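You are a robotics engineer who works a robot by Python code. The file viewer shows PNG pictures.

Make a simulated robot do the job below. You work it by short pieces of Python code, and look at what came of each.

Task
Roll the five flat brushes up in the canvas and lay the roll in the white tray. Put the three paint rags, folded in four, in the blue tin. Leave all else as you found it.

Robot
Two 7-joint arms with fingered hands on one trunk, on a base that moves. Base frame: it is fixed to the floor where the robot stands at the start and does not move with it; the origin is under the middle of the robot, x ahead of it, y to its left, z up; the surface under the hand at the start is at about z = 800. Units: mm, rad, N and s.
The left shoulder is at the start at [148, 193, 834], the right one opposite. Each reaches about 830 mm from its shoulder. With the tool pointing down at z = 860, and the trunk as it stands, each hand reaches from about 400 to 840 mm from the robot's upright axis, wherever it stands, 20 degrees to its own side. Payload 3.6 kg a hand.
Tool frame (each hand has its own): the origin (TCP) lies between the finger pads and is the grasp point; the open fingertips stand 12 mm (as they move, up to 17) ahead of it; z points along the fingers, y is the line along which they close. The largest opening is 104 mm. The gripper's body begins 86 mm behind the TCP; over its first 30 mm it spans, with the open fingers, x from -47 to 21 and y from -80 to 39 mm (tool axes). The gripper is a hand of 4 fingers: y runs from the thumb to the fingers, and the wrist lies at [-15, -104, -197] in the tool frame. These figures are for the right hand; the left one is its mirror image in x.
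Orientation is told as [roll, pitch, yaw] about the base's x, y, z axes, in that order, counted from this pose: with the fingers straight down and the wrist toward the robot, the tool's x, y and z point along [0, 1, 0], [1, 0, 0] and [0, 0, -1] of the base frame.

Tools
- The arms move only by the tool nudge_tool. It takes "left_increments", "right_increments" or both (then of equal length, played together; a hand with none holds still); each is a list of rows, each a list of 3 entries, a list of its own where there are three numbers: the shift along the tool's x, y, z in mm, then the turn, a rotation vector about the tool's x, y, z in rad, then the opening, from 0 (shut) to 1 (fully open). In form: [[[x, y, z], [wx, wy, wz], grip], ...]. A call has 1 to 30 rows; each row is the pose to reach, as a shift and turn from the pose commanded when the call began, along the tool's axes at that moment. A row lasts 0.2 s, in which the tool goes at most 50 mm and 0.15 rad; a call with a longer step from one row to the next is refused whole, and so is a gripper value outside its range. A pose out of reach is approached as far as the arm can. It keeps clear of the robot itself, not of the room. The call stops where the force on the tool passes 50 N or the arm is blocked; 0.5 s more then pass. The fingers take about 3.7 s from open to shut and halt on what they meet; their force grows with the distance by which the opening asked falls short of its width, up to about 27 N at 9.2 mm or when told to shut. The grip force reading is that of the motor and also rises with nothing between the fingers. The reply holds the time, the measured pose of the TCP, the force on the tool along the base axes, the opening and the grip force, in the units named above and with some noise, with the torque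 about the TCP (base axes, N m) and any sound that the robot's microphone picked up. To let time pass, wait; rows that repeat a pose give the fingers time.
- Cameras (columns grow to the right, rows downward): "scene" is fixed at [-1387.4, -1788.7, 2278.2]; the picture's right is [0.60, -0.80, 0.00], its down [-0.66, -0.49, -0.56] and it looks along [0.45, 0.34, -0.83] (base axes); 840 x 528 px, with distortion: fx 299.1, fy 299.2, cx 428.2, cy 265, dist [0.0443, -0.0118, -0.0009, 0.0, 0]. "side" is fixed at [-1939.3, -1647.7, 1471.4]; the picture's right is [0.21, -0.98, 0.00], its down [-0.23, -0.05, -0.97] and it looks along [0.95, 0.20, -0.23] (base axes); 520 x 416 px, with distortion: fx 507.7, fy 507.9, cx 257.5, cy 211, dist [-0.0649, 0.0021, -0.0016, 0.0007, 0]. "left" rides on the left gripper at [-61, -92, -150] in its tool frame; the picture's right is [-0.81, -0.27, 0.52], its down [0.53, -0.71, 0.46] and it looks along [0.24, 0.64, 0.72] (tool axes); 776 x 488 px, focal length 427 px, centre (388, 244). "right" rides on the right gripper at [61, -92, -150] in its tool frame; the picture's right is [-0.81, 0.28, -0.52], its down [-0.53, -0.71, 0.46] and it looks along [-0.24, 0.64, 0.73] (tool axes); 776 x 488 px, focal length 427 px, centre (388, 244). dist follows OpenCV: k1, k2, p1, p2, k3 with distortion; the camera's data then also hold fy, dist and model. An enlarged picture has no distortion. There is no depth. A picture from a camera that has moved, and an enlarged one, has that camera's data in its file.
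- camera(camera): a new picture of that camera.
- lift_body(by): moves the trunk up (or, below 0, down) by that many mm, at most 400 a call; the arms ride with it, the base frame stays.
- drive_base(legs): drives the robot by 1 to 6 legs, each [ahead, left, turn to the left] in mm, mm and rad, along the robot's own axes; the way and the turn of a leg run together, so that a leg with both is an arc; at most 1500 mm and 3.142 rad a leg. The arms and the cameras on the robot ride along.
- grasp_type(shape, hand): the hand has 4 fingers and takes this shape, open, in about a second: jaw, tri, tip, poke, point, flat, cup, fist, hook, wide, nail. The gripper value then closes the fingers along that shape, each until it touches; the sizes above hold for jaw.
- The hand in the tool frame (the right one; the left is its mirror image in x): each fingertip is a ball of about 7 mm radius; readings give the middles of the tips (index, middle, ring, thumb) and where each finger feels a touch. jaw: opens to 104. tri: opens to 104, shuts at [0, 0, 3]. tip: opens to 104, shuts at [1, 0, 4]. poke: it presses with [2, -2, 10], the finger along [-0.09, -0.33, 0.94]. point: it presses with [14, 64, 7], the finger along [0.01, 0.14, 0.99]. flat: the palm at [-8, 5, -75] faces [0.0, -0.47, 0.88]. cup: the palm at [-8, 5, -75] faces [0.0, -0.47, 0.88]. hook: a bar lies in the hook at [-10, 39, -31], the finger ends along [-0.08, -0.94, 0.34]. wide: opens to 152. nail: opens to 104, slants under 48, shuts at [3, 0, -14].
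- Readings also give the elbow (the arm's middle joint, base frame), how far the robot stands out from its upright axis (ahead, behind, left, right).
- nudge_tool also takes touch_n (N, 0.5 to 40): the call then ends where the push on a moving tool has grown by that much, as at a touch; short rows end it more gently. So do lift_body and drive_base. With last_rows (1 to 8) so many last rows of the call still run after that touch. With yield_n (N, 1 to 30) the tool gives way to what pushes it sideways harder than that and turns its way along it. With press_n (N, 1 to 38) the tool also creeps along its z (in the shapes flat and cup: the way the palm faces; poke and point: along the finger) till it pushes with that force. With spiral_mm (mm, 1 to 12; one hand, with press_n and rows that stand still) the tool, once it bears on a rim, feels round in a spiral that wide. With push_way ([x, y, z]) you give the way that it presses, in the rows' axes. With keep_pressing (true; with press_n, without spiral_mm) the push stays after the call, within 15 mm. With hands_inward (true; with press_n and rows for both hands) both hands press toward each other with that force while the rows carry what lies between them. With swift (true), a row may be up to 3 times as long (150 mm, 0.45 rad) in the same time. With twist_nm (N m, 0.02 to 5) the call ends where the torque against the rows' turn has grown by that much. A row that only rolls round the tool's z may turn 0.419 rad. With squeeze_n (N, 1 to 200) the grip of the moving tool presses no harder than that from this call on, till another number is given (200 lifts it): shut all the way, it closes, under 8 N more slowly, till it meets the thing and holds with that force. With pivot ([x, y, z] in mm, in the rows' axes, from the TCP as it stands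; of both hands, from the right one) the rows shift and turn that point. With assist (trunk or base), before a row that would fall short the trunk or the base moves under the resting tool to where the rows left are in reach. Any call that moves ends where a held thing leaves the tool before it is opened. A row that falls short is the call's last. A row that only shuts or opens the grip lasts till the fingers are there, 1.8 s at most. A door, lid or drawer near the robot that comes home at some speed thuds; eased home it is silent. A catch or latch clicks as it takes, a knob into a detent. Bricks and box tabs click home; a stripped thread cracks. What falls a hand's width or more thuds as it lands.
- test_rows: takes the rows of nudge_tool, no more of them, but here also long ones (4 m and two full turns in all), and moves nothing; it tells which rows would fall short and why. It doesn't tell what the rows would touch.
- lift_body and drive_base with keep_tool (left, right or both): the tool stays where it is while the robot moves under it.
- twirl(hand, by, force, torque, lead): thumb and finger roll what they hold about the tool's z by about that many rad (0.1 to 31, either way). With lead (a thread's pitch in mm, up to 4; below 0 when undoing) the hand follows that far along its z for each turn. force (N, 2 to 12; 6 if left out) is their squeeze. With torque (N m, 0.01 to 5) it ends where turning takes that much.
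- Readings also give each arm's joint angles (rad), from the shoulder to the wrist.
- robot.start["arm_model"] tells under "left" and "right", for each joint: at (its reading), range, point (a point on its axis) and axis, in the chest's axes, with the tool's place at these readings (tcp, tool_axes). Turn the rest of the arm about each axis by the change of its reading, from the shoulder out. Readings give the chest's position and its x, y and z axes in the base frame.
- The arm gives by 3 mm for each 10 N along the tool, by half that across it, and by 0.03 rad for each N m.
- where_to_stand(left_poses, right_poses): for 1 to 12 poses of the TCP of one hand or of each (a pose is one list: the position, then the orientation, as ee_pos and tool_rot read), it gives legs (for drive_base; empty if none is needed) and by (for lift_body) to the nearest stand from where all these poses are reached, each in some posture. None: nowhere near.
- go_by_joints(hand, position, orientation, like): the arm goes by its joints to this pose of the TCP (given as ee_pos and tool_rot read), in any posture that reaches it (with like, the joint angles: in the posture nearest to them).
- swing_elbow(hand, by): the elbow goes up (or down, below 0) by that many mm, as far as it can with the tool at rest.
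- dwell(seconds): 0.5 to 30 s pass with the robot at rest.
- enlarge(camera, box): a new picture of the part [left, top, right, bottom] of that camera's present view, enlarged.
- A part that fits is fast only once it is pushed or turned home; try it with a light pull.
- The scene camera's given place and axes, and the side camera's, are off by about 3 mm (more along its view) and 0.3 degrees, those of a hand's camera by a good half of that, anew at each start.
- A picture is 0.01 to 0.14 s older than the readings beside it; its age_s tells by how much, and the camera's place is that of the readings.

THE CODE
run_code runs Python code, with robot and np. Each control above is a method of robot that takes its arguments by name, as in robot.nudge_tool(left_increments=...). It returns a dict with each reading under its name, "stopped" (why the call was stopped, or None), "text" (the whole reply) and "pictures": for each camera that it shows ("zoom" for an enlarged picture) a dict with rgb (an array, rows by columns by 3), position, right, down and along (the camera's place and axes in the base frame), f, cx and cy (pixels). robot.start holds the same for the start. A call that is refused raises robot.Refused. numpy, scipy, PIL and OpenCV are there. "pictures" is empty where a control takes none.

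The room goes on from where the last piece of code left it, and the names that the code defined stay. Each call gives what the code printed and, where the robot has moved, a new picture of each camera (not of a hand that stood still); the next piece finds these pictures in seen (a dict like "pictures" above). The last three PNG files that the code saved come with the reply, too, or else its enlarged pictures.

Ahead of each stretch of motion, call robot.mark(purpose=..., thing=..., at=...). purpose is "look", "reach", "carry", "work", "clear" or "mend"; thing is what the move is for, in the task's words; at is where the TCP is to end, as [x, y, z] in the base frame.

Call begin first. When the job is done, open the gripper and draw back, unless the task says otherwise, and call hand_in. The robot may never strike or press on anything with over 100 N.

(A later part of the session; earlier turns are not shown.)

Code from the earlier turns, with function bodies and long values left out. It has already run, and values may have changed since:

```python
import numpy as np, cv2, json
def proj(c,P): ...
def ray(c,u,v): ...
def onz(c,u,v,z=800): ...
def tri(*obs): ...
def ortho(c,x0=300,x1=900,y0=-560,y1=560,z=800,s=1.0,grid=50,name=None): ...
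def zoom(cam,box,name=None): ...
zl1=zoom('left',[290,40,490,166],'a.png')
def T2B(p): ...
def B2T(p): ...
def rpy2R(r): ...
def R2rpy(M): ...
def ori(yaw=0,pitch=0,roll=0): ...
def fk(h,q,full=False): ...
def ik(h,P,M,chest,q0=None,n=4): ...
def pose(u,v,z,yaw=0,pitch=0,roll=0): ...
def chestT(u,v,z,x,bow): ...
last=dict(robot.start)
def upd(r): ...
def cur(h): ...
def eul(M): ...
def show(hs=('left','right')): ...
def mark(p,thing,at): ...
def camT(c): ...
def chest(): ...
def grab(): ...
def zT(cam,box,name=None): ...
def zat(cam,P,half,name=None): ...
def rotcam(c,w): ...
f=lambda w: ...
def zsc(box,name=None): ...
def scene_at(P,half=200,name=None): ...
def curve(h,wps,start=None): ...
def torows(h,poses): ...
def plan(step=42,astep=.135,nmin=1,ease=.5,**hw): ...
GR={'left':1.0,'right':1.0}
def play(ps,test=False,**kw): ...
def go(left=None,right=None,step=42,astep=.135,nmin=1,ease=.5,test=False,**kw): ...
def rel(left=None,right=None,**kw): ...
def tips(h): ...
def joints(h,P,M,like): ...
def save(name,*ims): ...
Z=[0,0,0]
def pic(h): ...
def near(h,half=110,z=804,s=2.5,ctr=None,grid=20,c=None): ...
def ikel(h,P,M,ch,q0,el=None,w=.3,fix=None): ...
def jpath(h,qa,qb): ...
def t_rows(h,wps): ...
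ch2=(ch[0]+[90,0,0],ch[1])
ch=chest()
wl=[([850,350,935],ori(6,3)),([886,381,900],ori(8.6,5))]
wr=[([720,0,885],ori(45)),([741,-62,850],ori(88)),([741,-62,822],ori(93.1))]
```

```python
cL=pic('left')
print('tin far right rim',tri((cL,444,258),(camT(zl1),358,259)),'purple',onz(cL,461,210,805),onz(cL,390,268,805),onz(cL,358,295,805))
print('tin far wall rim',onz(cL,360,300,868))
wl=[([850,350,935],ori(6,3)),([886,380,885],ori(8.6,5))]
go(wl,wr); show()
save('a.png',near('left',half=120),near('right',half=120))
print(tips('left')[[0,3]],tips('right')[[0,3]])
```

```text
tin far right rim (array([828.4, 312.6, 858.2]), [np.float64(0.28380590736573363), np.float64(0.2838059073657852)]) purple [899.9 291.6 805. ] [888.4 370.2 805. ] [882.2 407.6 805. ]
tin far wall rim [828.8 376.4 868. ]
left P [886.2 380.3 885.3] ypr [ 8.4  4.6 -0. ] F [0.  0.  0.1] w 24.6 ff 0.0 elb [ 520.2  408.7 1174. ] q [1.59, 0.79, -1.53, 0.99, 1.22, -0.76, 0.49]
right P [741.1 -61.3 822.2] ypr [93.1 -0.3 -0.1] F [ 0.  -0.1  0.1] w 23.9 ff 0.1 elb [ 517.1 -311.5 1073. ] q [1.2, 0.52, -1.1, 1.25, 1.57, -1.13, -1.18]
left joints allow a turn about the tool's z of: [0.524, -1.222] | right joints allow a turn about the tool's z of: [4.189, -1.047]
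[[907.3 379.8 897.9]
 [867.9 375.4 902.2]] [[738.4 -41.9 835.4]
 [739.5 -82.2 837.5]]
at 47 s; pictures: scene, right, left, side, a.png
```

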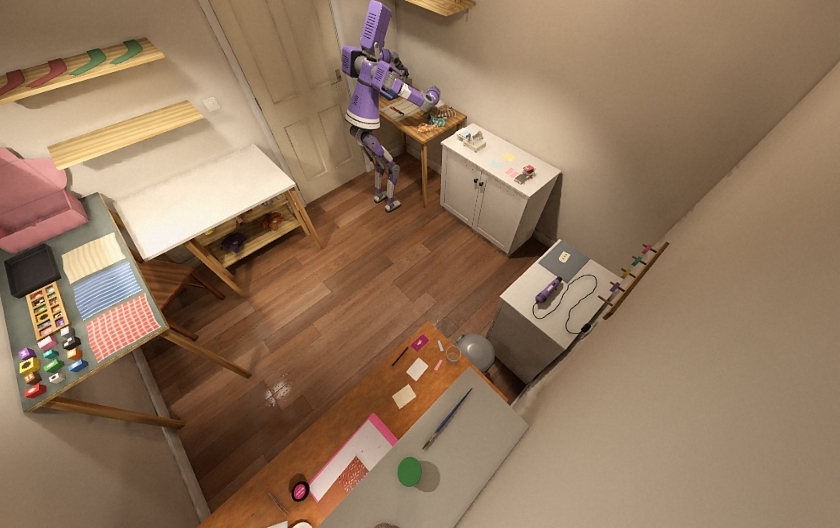

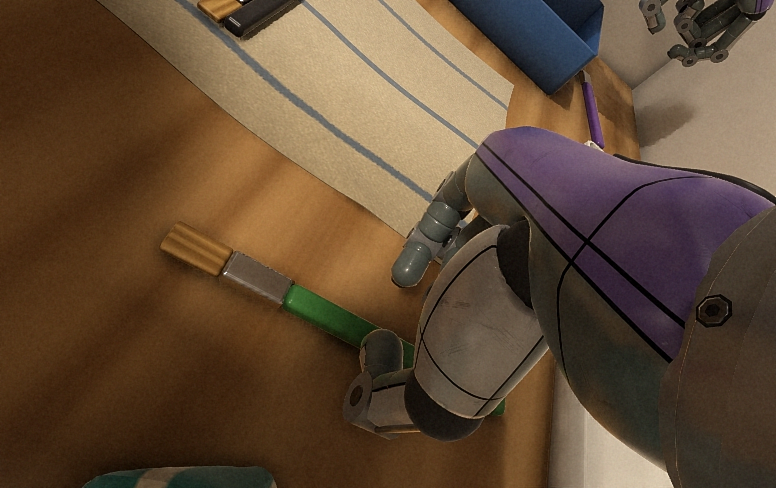

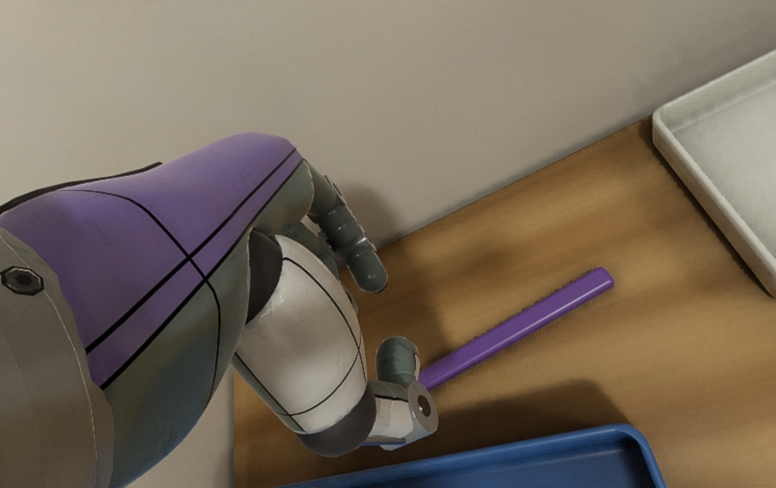

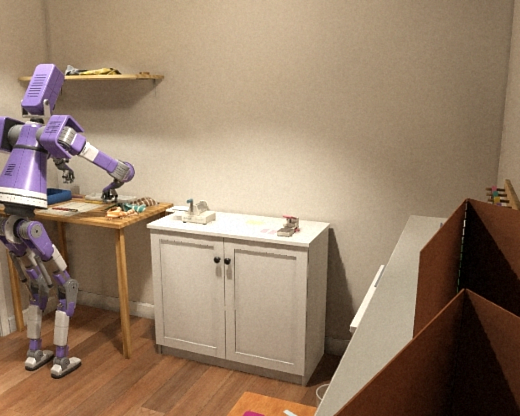

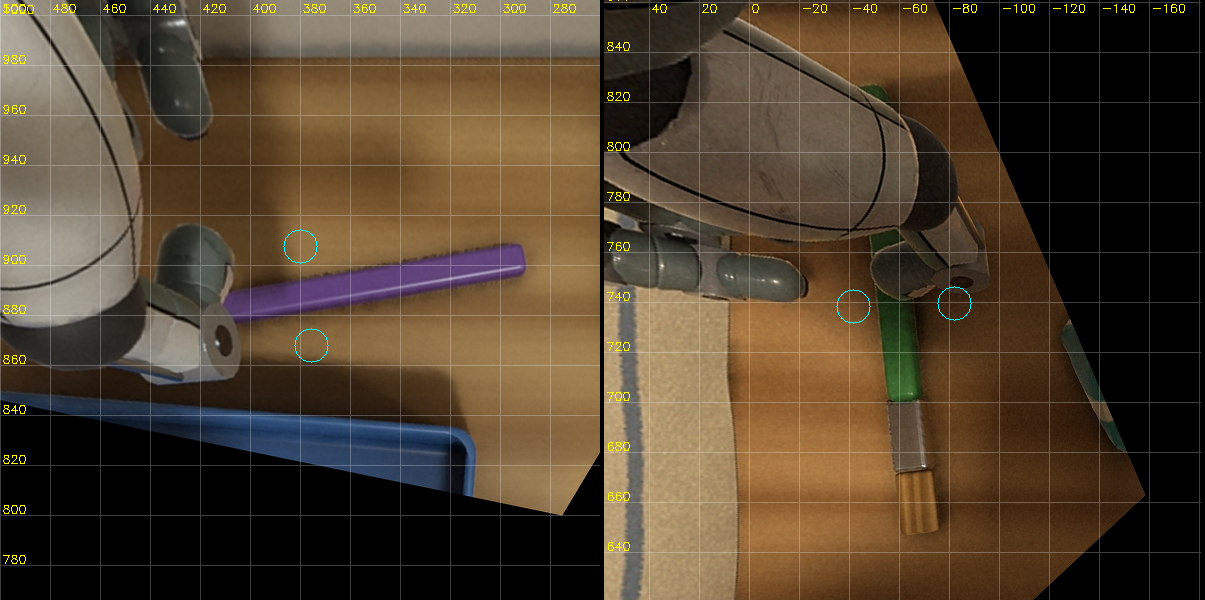

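```python
def toolview(h,c,name=None,x=0,s=3):
    P,M=cur(h); ys=np.arange(-130,90,1/s); zs_=np.arange(-190,40,1/s)
    Zg,Yg=np.meshgrid(zs_,ys,indexing='ij')
    W=P+x*M[:,0]+Yg[...,None]*M[:,1]+Zg[...,None]*M[:,2]
    uv,_=proj(c,W); im=cv2.remap(np.ascontiguousarray(c['rgb']),uv[...,0].astype(np.float32),uv[...,1].astype(np.float32),cv2.INTER_CUBIC)
    for y in range(-120,90,20):
        q=int((y+130)*s); cv2.line(im,(q,0),(q,im.shape[0]),(200,200,200),1); cv2.putText(im,str(y),(q+2,12),0,.4,(255,255,0),1)
    for z in range(-180,40,20):
        q=int((z+190)*s); cv2.line(im,(0,q),(im.shape[1],q),(200,200,200),1); cv2.putText(im,str(z),(2,q-2),0,.4,(255,255,0),1)
    return im
c=zat('side',cur('right')[0]+[0,-30,70],200)
save('a.png',toolview('right',c))
```

```text
at 47 s; pictures: a.png
```

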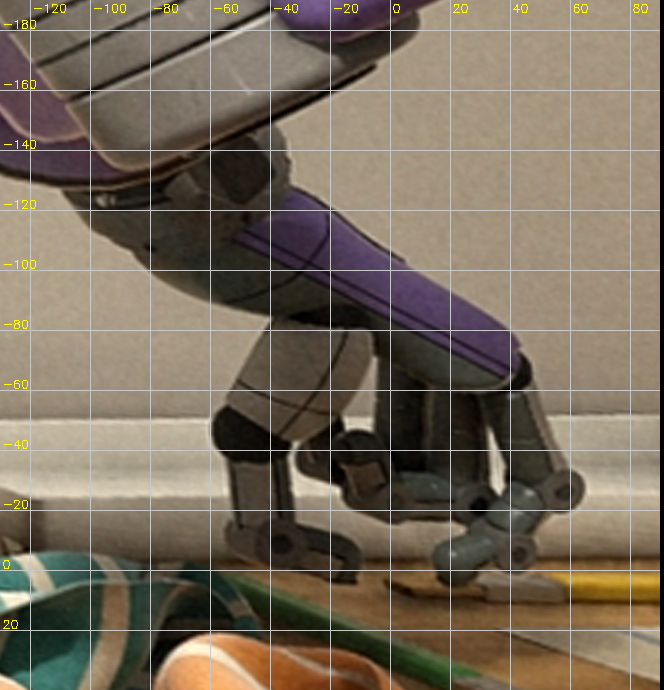

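```python
mark('reach','flat brushes',[892,372,795])
go([([892,372,865],ori(9,5)),([892,372,835],ori(9,5))],[([741.5,-58.7,812],ori(95))],step=20)
r=go([([892,372,797.5],ori(9,5))],[([741.5,-58.7,795.5],ori(95))],step=10,touch_n=3); show()
if not r['stopped']:
    rel([(Z,.24)]*2,[(Z,.24)]*2,press_n=3)
    rel([(Z,0)]*2,[(Z,0)]*2,press_n=3,squeeze_n=5); show(); print(tips('left')[[0,3]],tips('right')[[0,3]])
```

```text
left P [891.6 371.6 797.5] ypr [ 8.9  5.3 -0. ] F [-0.2 -0.1  0.3] w 24.6 ff 0.1 elb [ 542.2  349.7 1123. ] q [1.44, 0.57, -1.46, 0.59, 1.31, -0.61, 0.28]
right P [741.2 -58.6 795.3] ypr [95.1  0.   0.3] F [ 0.2 -0.2  0.3] w 23.9 ff 0.1 elb [ 520.  -293.7 1064. ] q [1.18, 0.46, -1.1, 1.13, 1.58, -1.13, -1.28]
left joints allow a turn about the tool's z of: [0.0, -0.698] | right joints allow a turn about the tool's z of: [3.84, -0.873]
left P [891.5 371.1 794.7] ypr [ 8.9  5.3 -0. ] F [-0.4  0.   3.8] w 8.1 ff 5.1 elb [ 542.7  346.8 1121. ] q [1.43, 0.56, -1.45, 0.57, 1.31, -0.61, 0.27]
right P [740.8 -58.5 793.1] ypr [95.1  0.   0.3] F [ 0.7 -0.4  3.5] w 8.1 ff 4.5 elb [ 519.8 -292.7 1063. ] q [1.18, 0.46, -1.1, 1.12, 1.58, -1.13, -1.29]
left_mean force: [-0.2, 0.15, 4.08] | left_touch: [[-2.2, 5.8, -9.9], -, -, [-3.4, -8.4, -14.4]] | right_mean force: [0.66, 0.01, 3.28] | right_touch: [[3.7, 6.7, -9.5], -, -, [2.4, -6.3, -14.6]] | left joints allow a turn about the tool's z of: [0.0, -0.698] | right joints allow a turn about the tool's z of: [3.84, -0.698]
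[[904.  368.5 808.2]
 [880.8 366.4 810.1]] [[737.3 -48.6 807.2]
 [739.6 -72.4 808.1]]
at 53 s; pictures: scene, right, left, side
```

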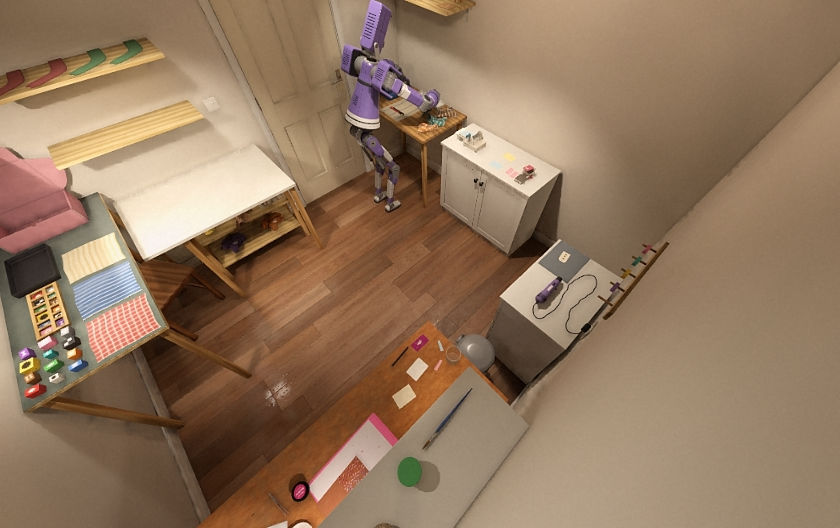

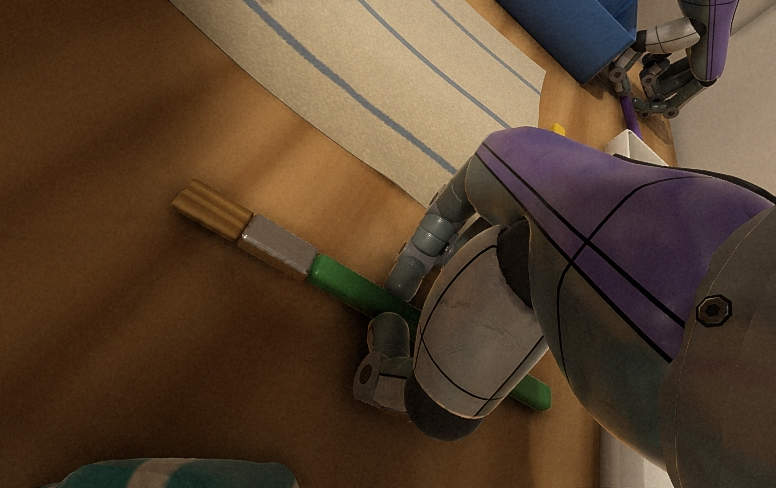

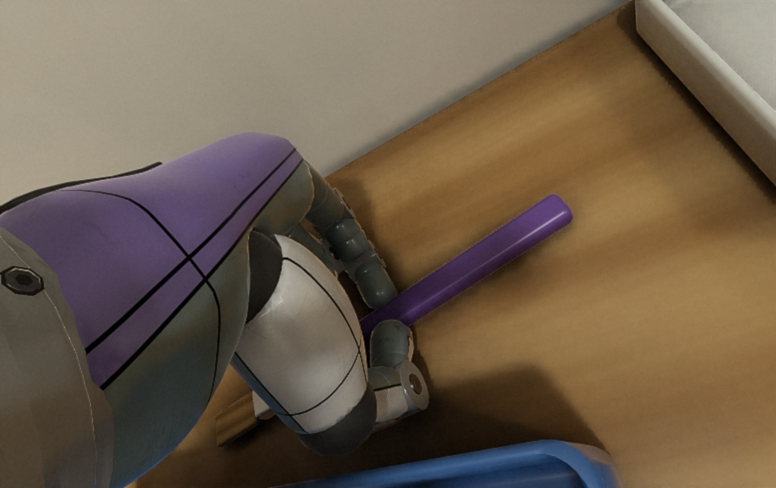

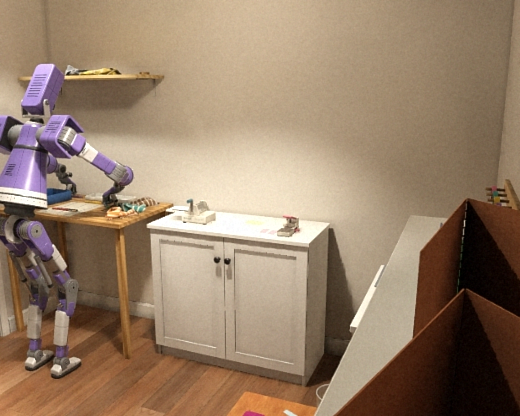

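```python
mark('carry','flat brushes',[567,141,806])
wl=[([893,371,830],ori(9,5)),([893,368,890],ori(9,5)),([840,345,915],ori(4,2)),([770,335,915],ori(0,0))]
wr=[([741,-58.5,822],ori(95)),([730,-40,855],ori(80)),([660,50,860],ori(28)),([567,142,835],ori(0)),([567,142,815],ori(0))]
go(wl,wr,step=32,astep=.125); show()
print(tips('right')[[0,3]])
save('a.png',near('right',z=807,half=120),near('right',z=cur('right')[0][2]+12,half=120))
```

```text
left P [769.4 335.7 913.2] ypr [-0.1 -0.2  0.2] F [-0.2 -0.   0. ] w 7.1 ff 5.2 elb [ 422.7  486.5 1193. ] q [1.49, 1.2, -1.49, 1.79, 0.84, -0.81, 0.87]
right P [566.8 142.4 813.6] ypr [-0.  -0.3  0. ] F [-0.1  0.2  0. ] w 7.8 ff 4.5 elb [ 402.6 -151.4  956. ] q [0.68, 0.0, -1.31, 1.78, -0.31, -1.69, 1.26]
left_touch: [[-2.5, 4.6, -10.5], -, -, [-2.9, -7.5, -13.2]] | right_touch: [[3.1, 3.8, -11.7], -, -, [2.4, -8.4, -13.5]] | left joints allow a turn about the tool's z of: [2.094, -2.967] | right joints allow a turn about the tool's z of: [0.698, -3.84]
[[576.6 146.8 827.6]
 [553.  145.  828.5]]
at 58 s; pictures: scene, right, left, side, a.png
```

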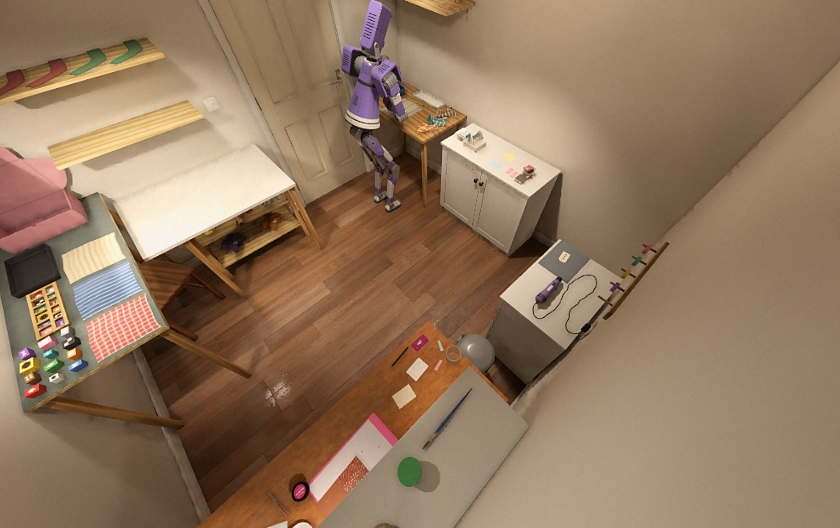

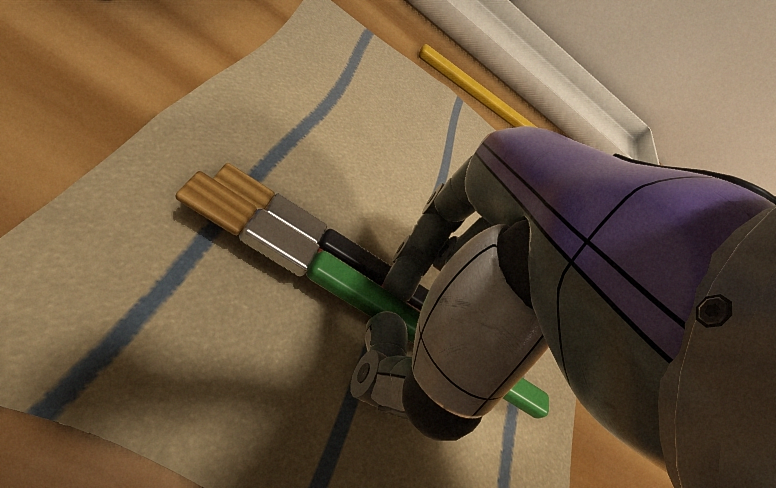

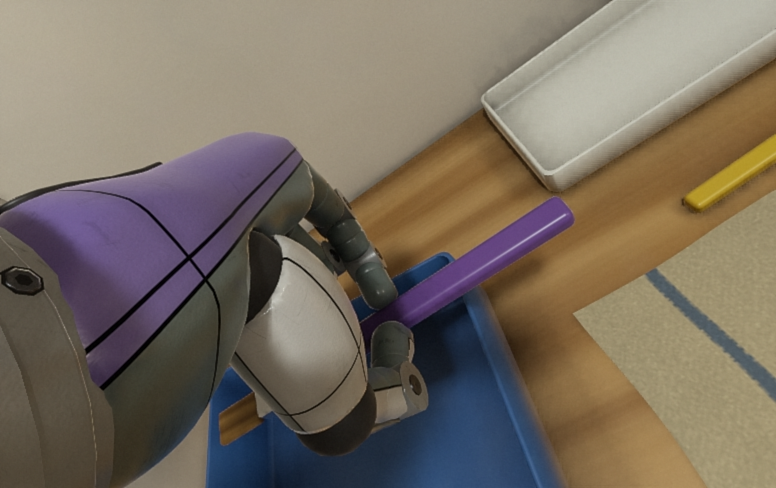

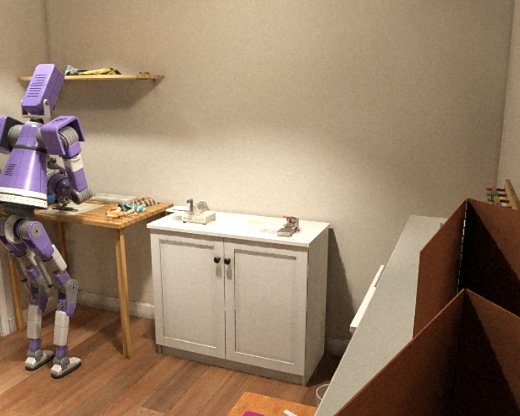

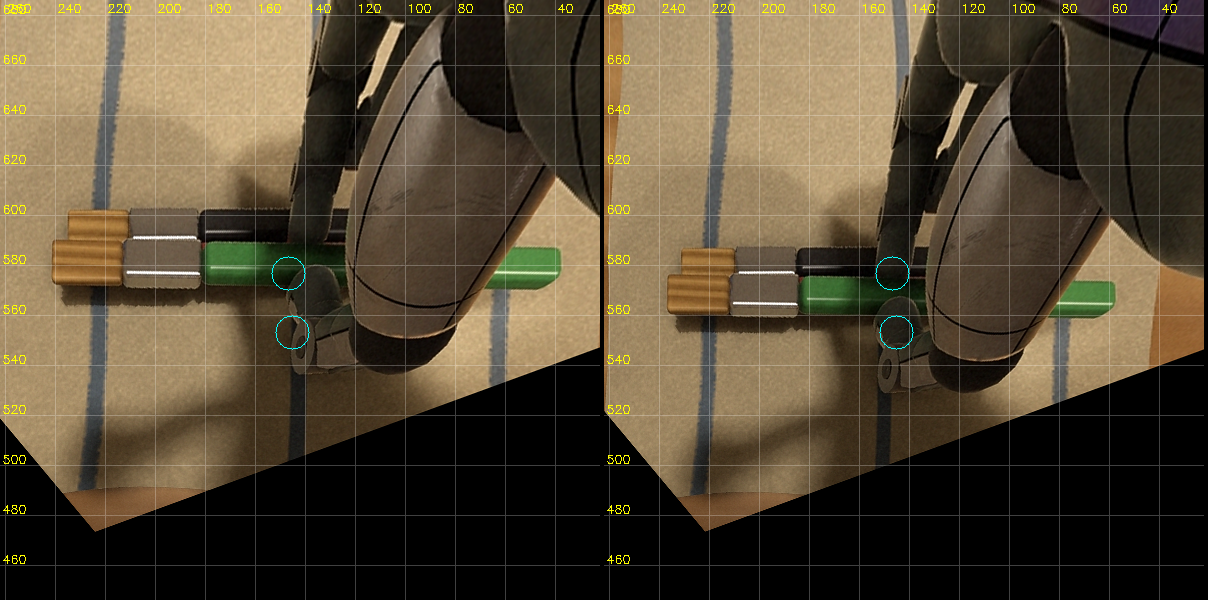

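```python
go(right=[([566,141.5,805],ori(.4))],step=8)
mark('clear','flat brushes',[780,-10,860])
rel(right=[(Z,.22)])
go(right=[([566,141.5,835],ori(0)),([640,50,865],ori(5)),([780,-20,865],ori(8),.24)])
save('b.png',scene_at([590,146,805],120)['rgb'])
mark('carry','flat brushes',[588,138,805])
go(left=[([700,230,905],ori(0,2)),([588,138,850],ori(0,4)),([588,138,820],ori(0,4))],step=35); show()
print(tips('left')[[0,3]])
save('a.png',near('left',z=807,half=120),near('left',z=cur('left')[0][2]+12,half=120))
```

```text
left P [587.9 138.  820.4] ypr [ 0.1  3.8 -0.3] F [-0.1 -0.2  0.3] w 6.4 ff 4.4 elb [ 454.5  429.3 1100. ] q [1.18, 0.89, -1.69, 2.27, 0.17, -1.36, 1.62]
right P [780.7 -18.8 866.4] ypr [ 8.3  0.2 -0.2] F [ 0.   0.3 -0.1] w 23.7 ff 0.1 elb [ 489.7 -261.5 1019. ] q [0.98, 0.34, -0.9, 1.66, 0.27, -1.33, 0.76]
left_touch: [[0.0, 4.4, -8.4], -, -, [0.0, -8.0, -7.2]] | left joints allow a turn about the tool's z of: [1.222, -1.396]
[[597.6 133.7 832.3]
 [576.4 135.3 836.5]]
at 67 s; pictures: scene, right, left, side, b.png, a.png
```

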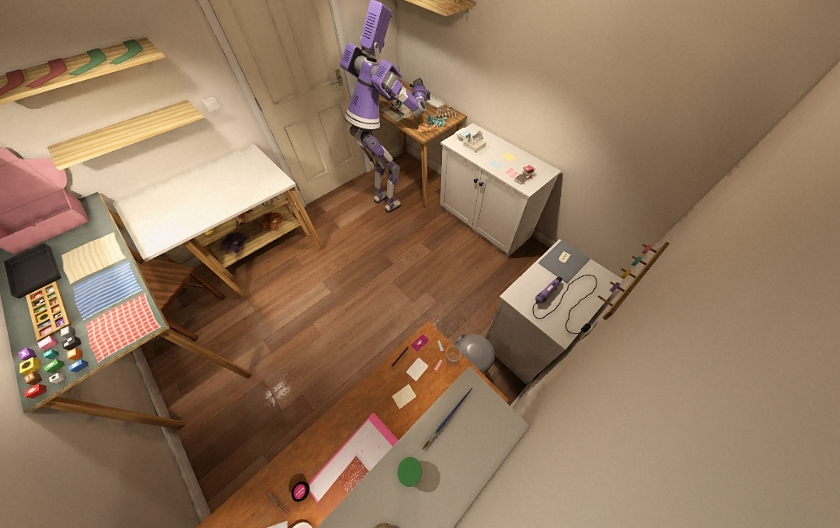

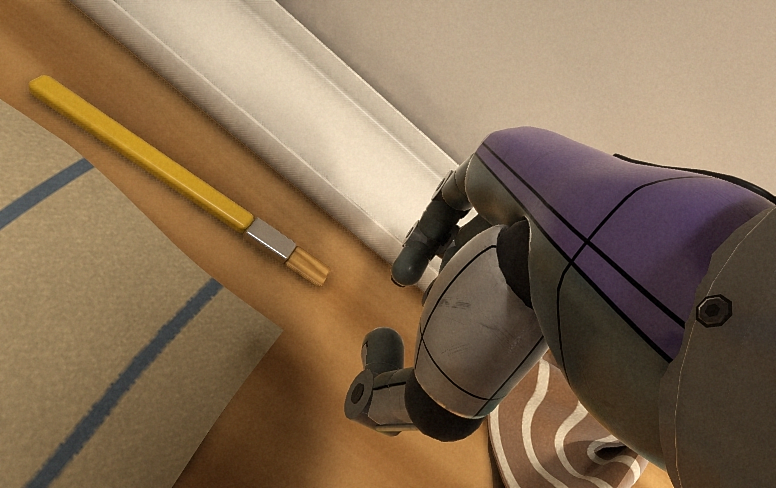

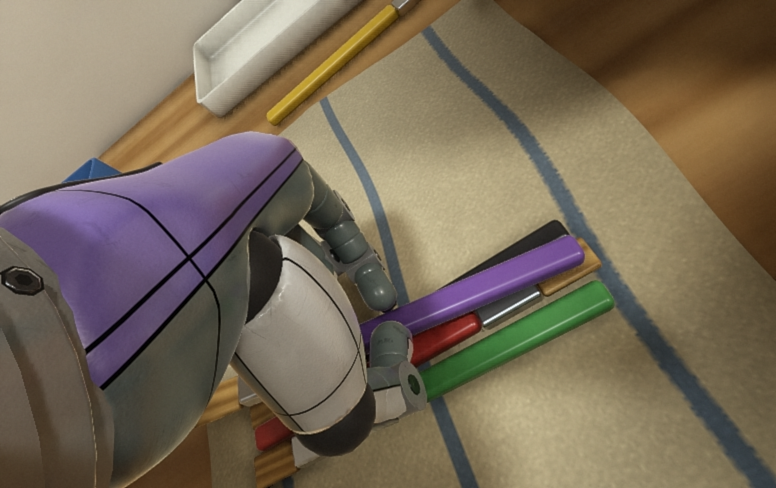

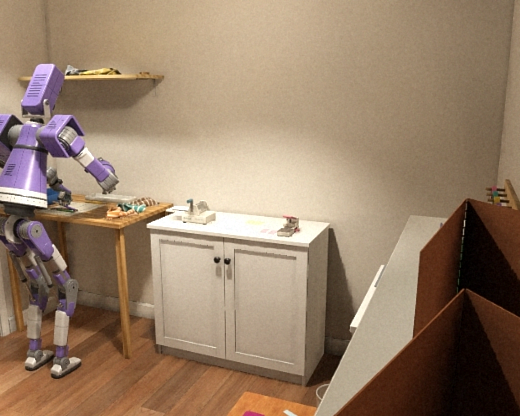

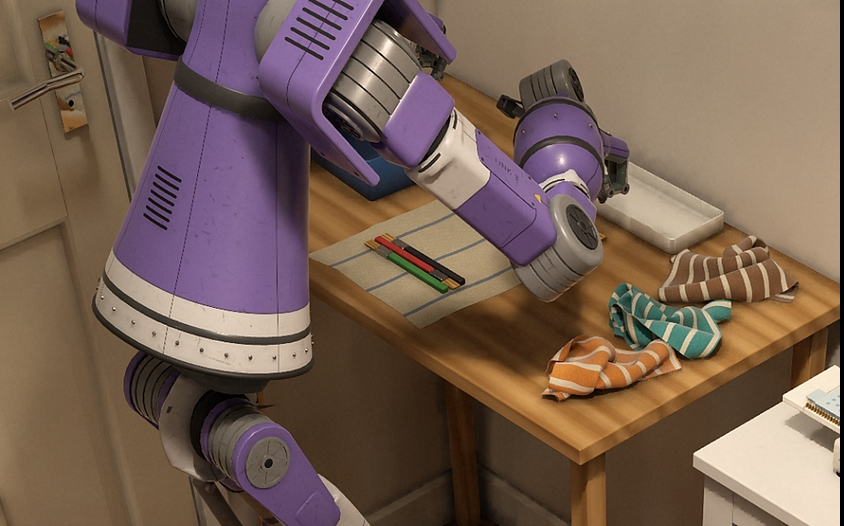

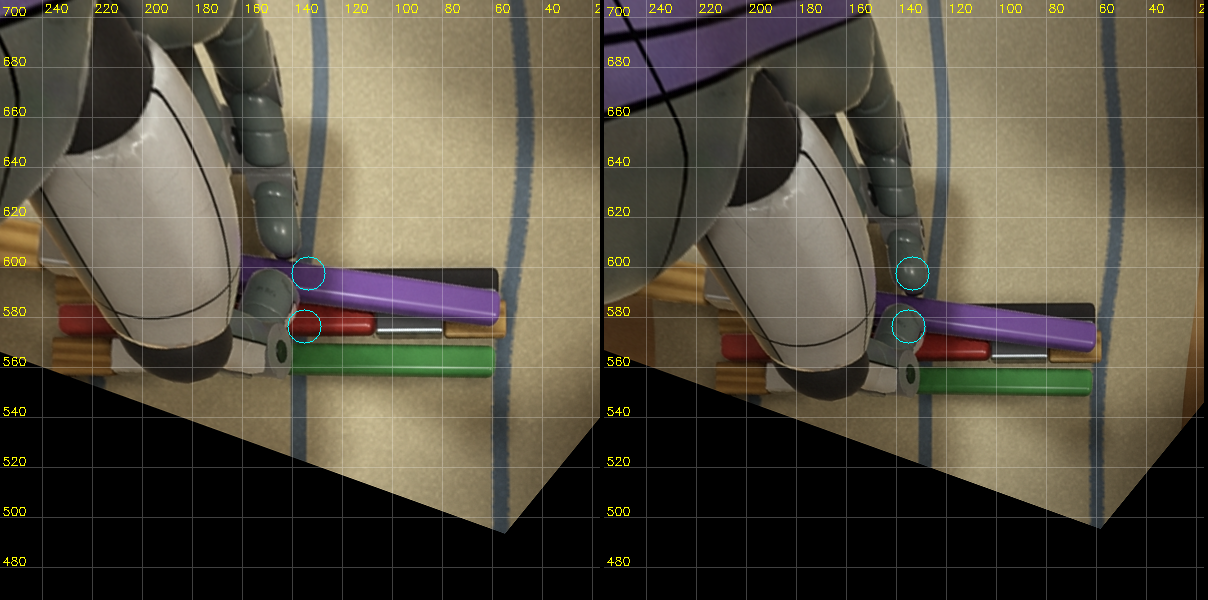

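```python
zc=scene_at([590,146,815],100,'a.png'); zd=zat('side',[590,146,815],100,'b.png'); cL=pic('left')
print(proj(zc,[[573,61,832],[593,234,832]])[0],proj(zd,[[573,61,832],[593,234,832]])[0])
```

```text
[[451.  274.4]
 [384.8 222.5]] [[319.6 205.3]
 [191.6 185.6]]
at 67 s; pictures: a.png, b.png
```

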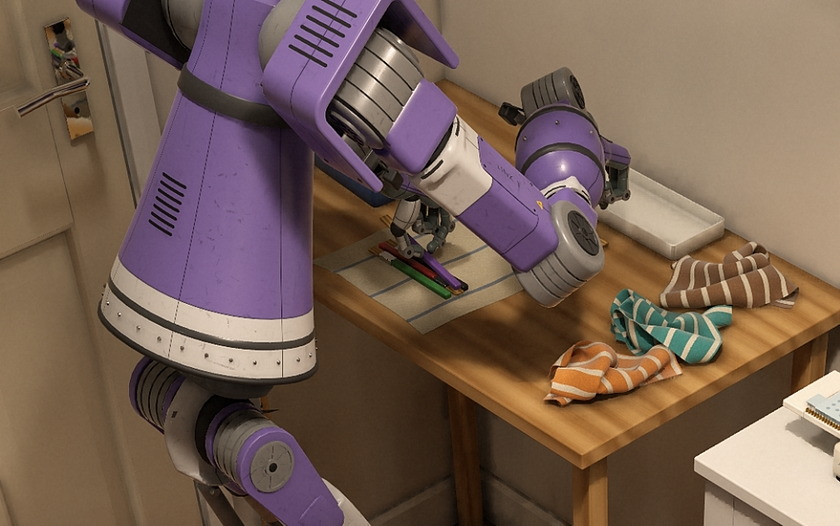

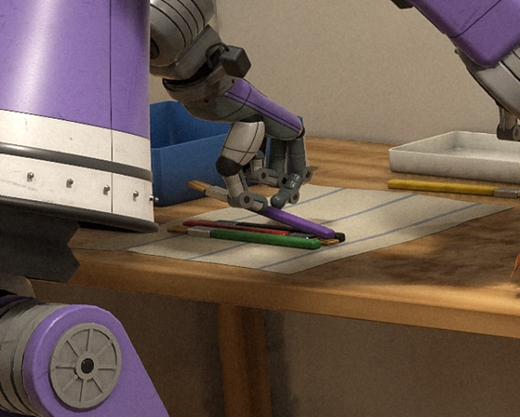

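```python
go(left=[([587,138,805.5],ori(0,3))],step=5); show(['left'])
mark('clear','flat brushes',[600,270,900])
rel([(Z,.22)])
cR=pic('right'); print('yellow',onz(cR,35,84,805),onz(cR,248,223,805),onz(cR,324,277,805))
go(left=[([587,138,835],ori(0)),([590,200,880],ori(0)),([590,270,900],ori(0),.24)])
save('a.png',near('left',z=809,half=120,ctr=[580,146]))
```

```text
left P [587.2 137.4 808. ] ypr [0.1 3.3 0.1] F [-1.2  0.6  6.1] w 7.1 ff 4.9 elb [ 452.9  427.  1093. ] q [1.16, 0.87, -1.7, 2.23, 0.13, -1.35, 1.62]
left_touch: [[0.9, 3.7, -7.1], -, -, [1.6, -8.0, -7.8]] | left joints allow a turn about the tool's z of: [1.222, -1.396]
yellow [805.9 181.9 805. ] [819.5  60.3 805. ] [822.8   7.5 805. ]
at 72 s; pictures: scene, left, side, a.png
```

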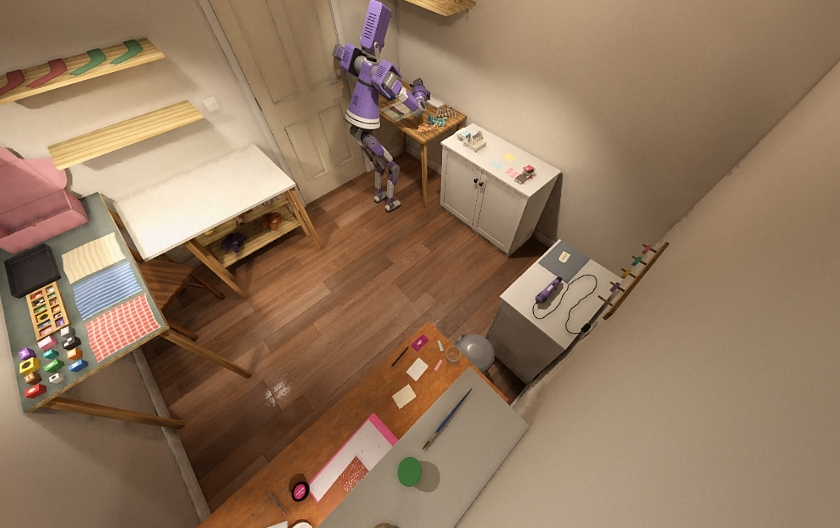

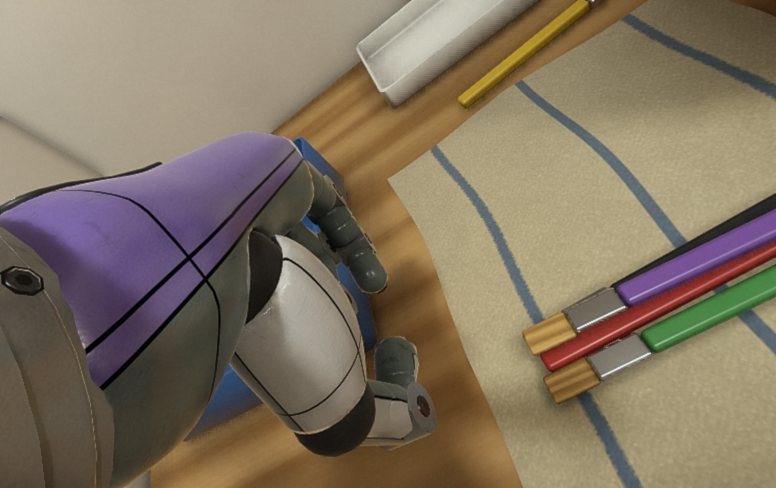

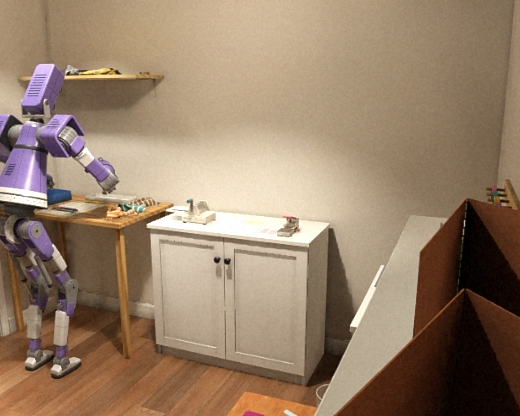

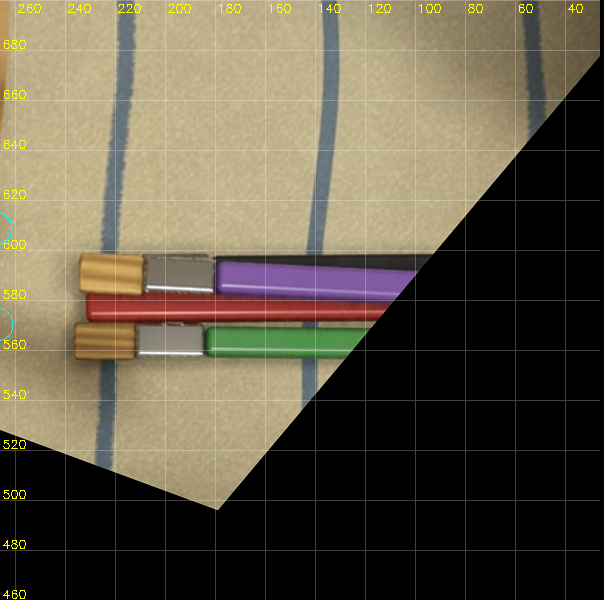

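```python
mark('reach','flat brushes',[815,92,812])
upd(robot.grasp_type(shape='jaw',hand='right')); GR['right']=1.0
go(right=[([800,50,862],ori(6),.3),([815,93,838],ori(5.6),.24)],nmin=12); show(['right'])
print(last['right_fingertips'],tips('right'))
save('a.png',near('right',z=805,half=120)); zat('side',cur('right')[0]+[0,0,30],120,'b.png'); None
```

```text
right P [814.2  92.8 837.7] ypr [ 5.7 -0.2  0. ] F [ 0.2  0.1 -0.1] w 23.9 ff 0.0 elb [ 516.6 -146.9 1032. ] q [1.08, -0.02, -0.97, 1.19, 0.1, -1.22, 0.85]
right joints allow a turn about the tool's z of: [0.873, -1.396]
[[6.0, 19.2, 3.6], [-10.7, 19.2, 4.2], [-27.8, 21.7, 0.1], [-0.1, -21.3, 3.0]] [[832.8 100.7 834.2]
 [834.4  84.  833.6]
 [838.6  67.3 837.7]
 [793.1  90.5 834.6]]
at 76 s; pictures: scene, right, side, a.png, b.png
```

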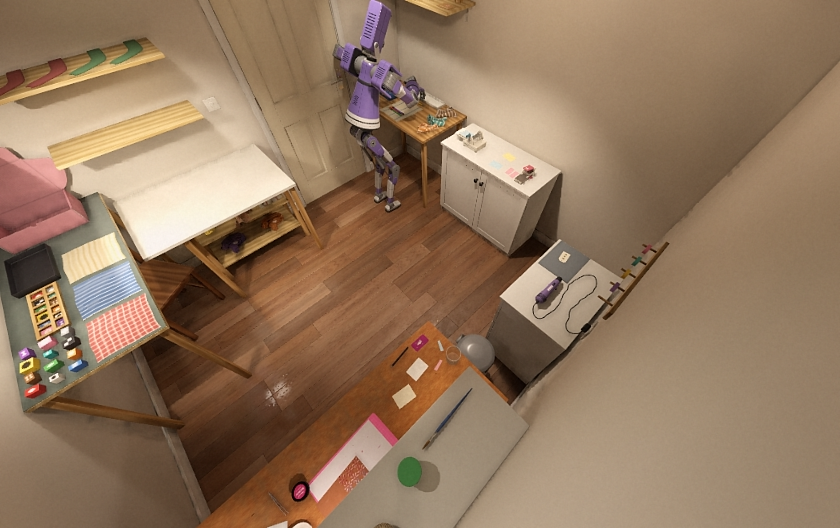

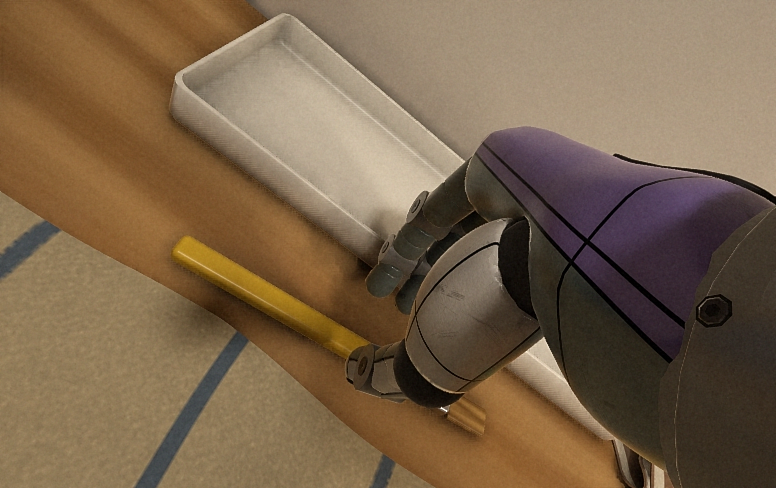

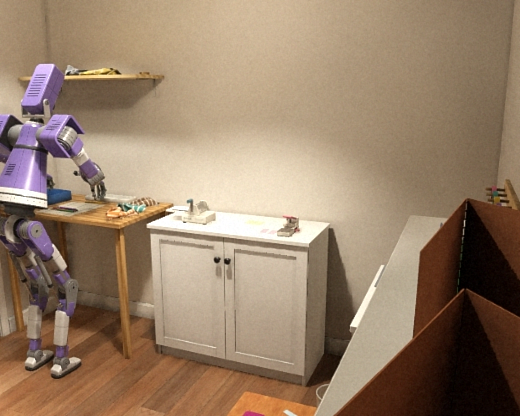

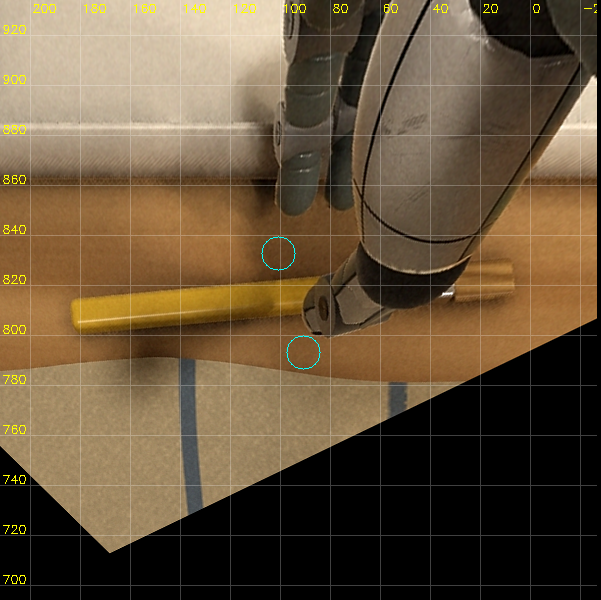

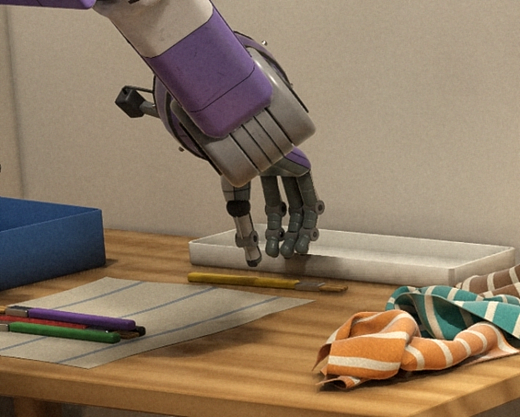

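```python
go(right=[([816.3,95,820],ori(5.6,-1))],step=12)
r=go(right=[([816.3,95,812.5],ori(5.6,-1))],step=5,touch_n=3); show(['right'])
rel(right=[(Z,.24)]*2,press_n=4)
rel(right=[(Z,0)]*2,press_n=4,squeeze_n=7); show(['right']); print(tips('right'))
mark('carry','flat brushes',[570,146,828])
P=cur('right')[0]
go(right=[(P+[0,0,25],None)],step=9); show(['right'])
```

```text
right P [817.3  95.3 813.2] ypr [ 5.6 -1.  -0.1] F [0.1 0.1 0.3] w 23.8 ff 0.0 elb [ 517.1 -143.7 1033. ] q [1.09, -0.03, -1.03, 1.1, 0.1, -1.12, 0.91]
right joints allow a turn about the tool's z of: [0.873, -1.396]
right P [816.9  95.9 812.5] ypr [ 5.3 -1.   0. ] F [-0.   0.2  2.7] w 7.6 ff 7.1 elb [ 516.9 -142.8 1032. ] q [1.09, -0.04, -1.03, 1.09, 0.1, -1.12, 0.92]
left_mean force: [-0.16, -0.19, 0.14] | right_mean force: [-0.08, 0.14, 3.02] | right_touch: [[6.1, 4.2, 4.4], [-11.5, 3.1, 3.9], [-28.7, 3.0, 4.5], [-0.1, -10.8, 5.2]] | right joints allow a turn about the tool's z of: [0.698, -1.222]
[[825.3 101.7 808.1]
 [827.6  85.8 809.3]
 [827.2  69.9 811.8]
 [803.1  94.8 809.5]]
right P [817.2  94.9 836. ] ypr [ 5.2 -0.9  0. ] F [ 0.  -0.2 -0.3] w 7.0 ff 7.0 elb [ 520.8 -147.1 1036. ] q [1.1, -0.02, -1.01, 1.17, 0.11, -1.2, 0.9]
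right_touch: [[6.7, 3.3, 4.6], [-11.3, 4.0, 6.0], [-30.6, 3.5, 6.7], [-0.6, -8.6, 3.9]] | right joints allow a turn about the tool's z of: [0.873, -1.396]
at 81 s; pictures: scene, right, side
```

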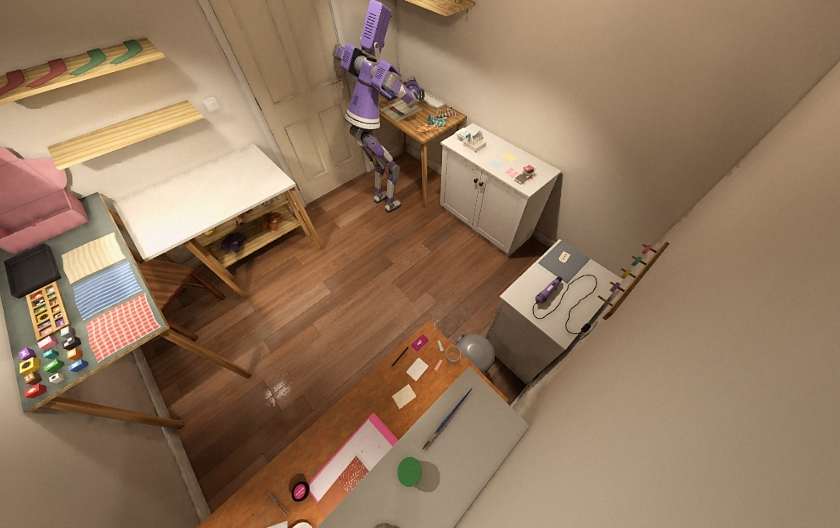

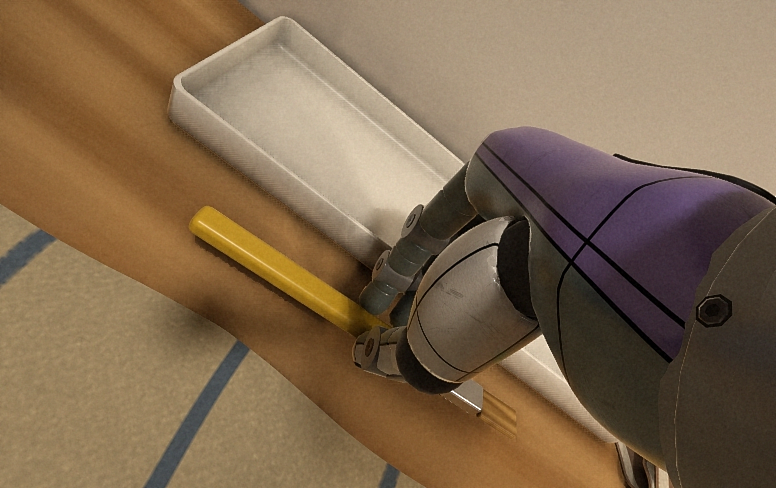

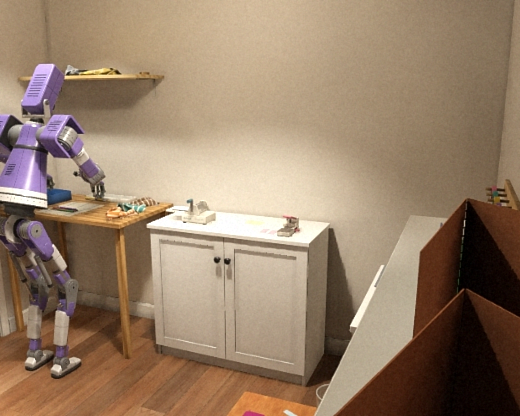

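```python
go([([610,320,915],ori(0))],[([770,100,850],ori(4,-1)),([600,144,855],ori(0,-1)),([572,146,838],ori(0,-1))],step=35); show()
print(tips('right'))
save('a.png',near('right',z=815,half=120),near('right',z=cur('right')[0][2]-7,half=120))
```

```text
STOP: stopped in row 11 (right hand): the held thing left the tool; the commanded pose is now the measured one
STOPPED stopped in row 11 (right hand): the held thing left the tool; the commanded pose is now the measured one
left P [607.7 313.9 912.7] ypr [ 0.1 -0.1  0. ] F [-0.2 -0.2  0. ] w 24.5 ff 0.0 elb [ 320.5  517.7 1231. ] q [1.32, 1.56, -1.56, 2.37, 0.45, -0.87, 1.27]
right P [591.3 144.5 853.3] ypr [ 0.1 -1.2  0.1] F [ 0.6  0.  -0.1] w 0.0 ff 2.5 elb [ 427.6 -143.8  968. ] q [0.76, -0.02, -1.28, 1.83, -0.25, -1.77, 1.22]
left joints allow a turn about the tool's z of: [0.349, -1.92] | right joints allow a turn about the tool's z of: [0.524, -4.014] | stopped in row 11 (right hand): the held thing left the tool; the commanded pose is now the measured one
[[596.3 150.9 849.7]
 [595.  133.6 849.4]
 [595.8 119.1 853.4]
 [585.6 143.1 849.9]]
at 83 s; pictures: scene, right, left, side, a.png
```

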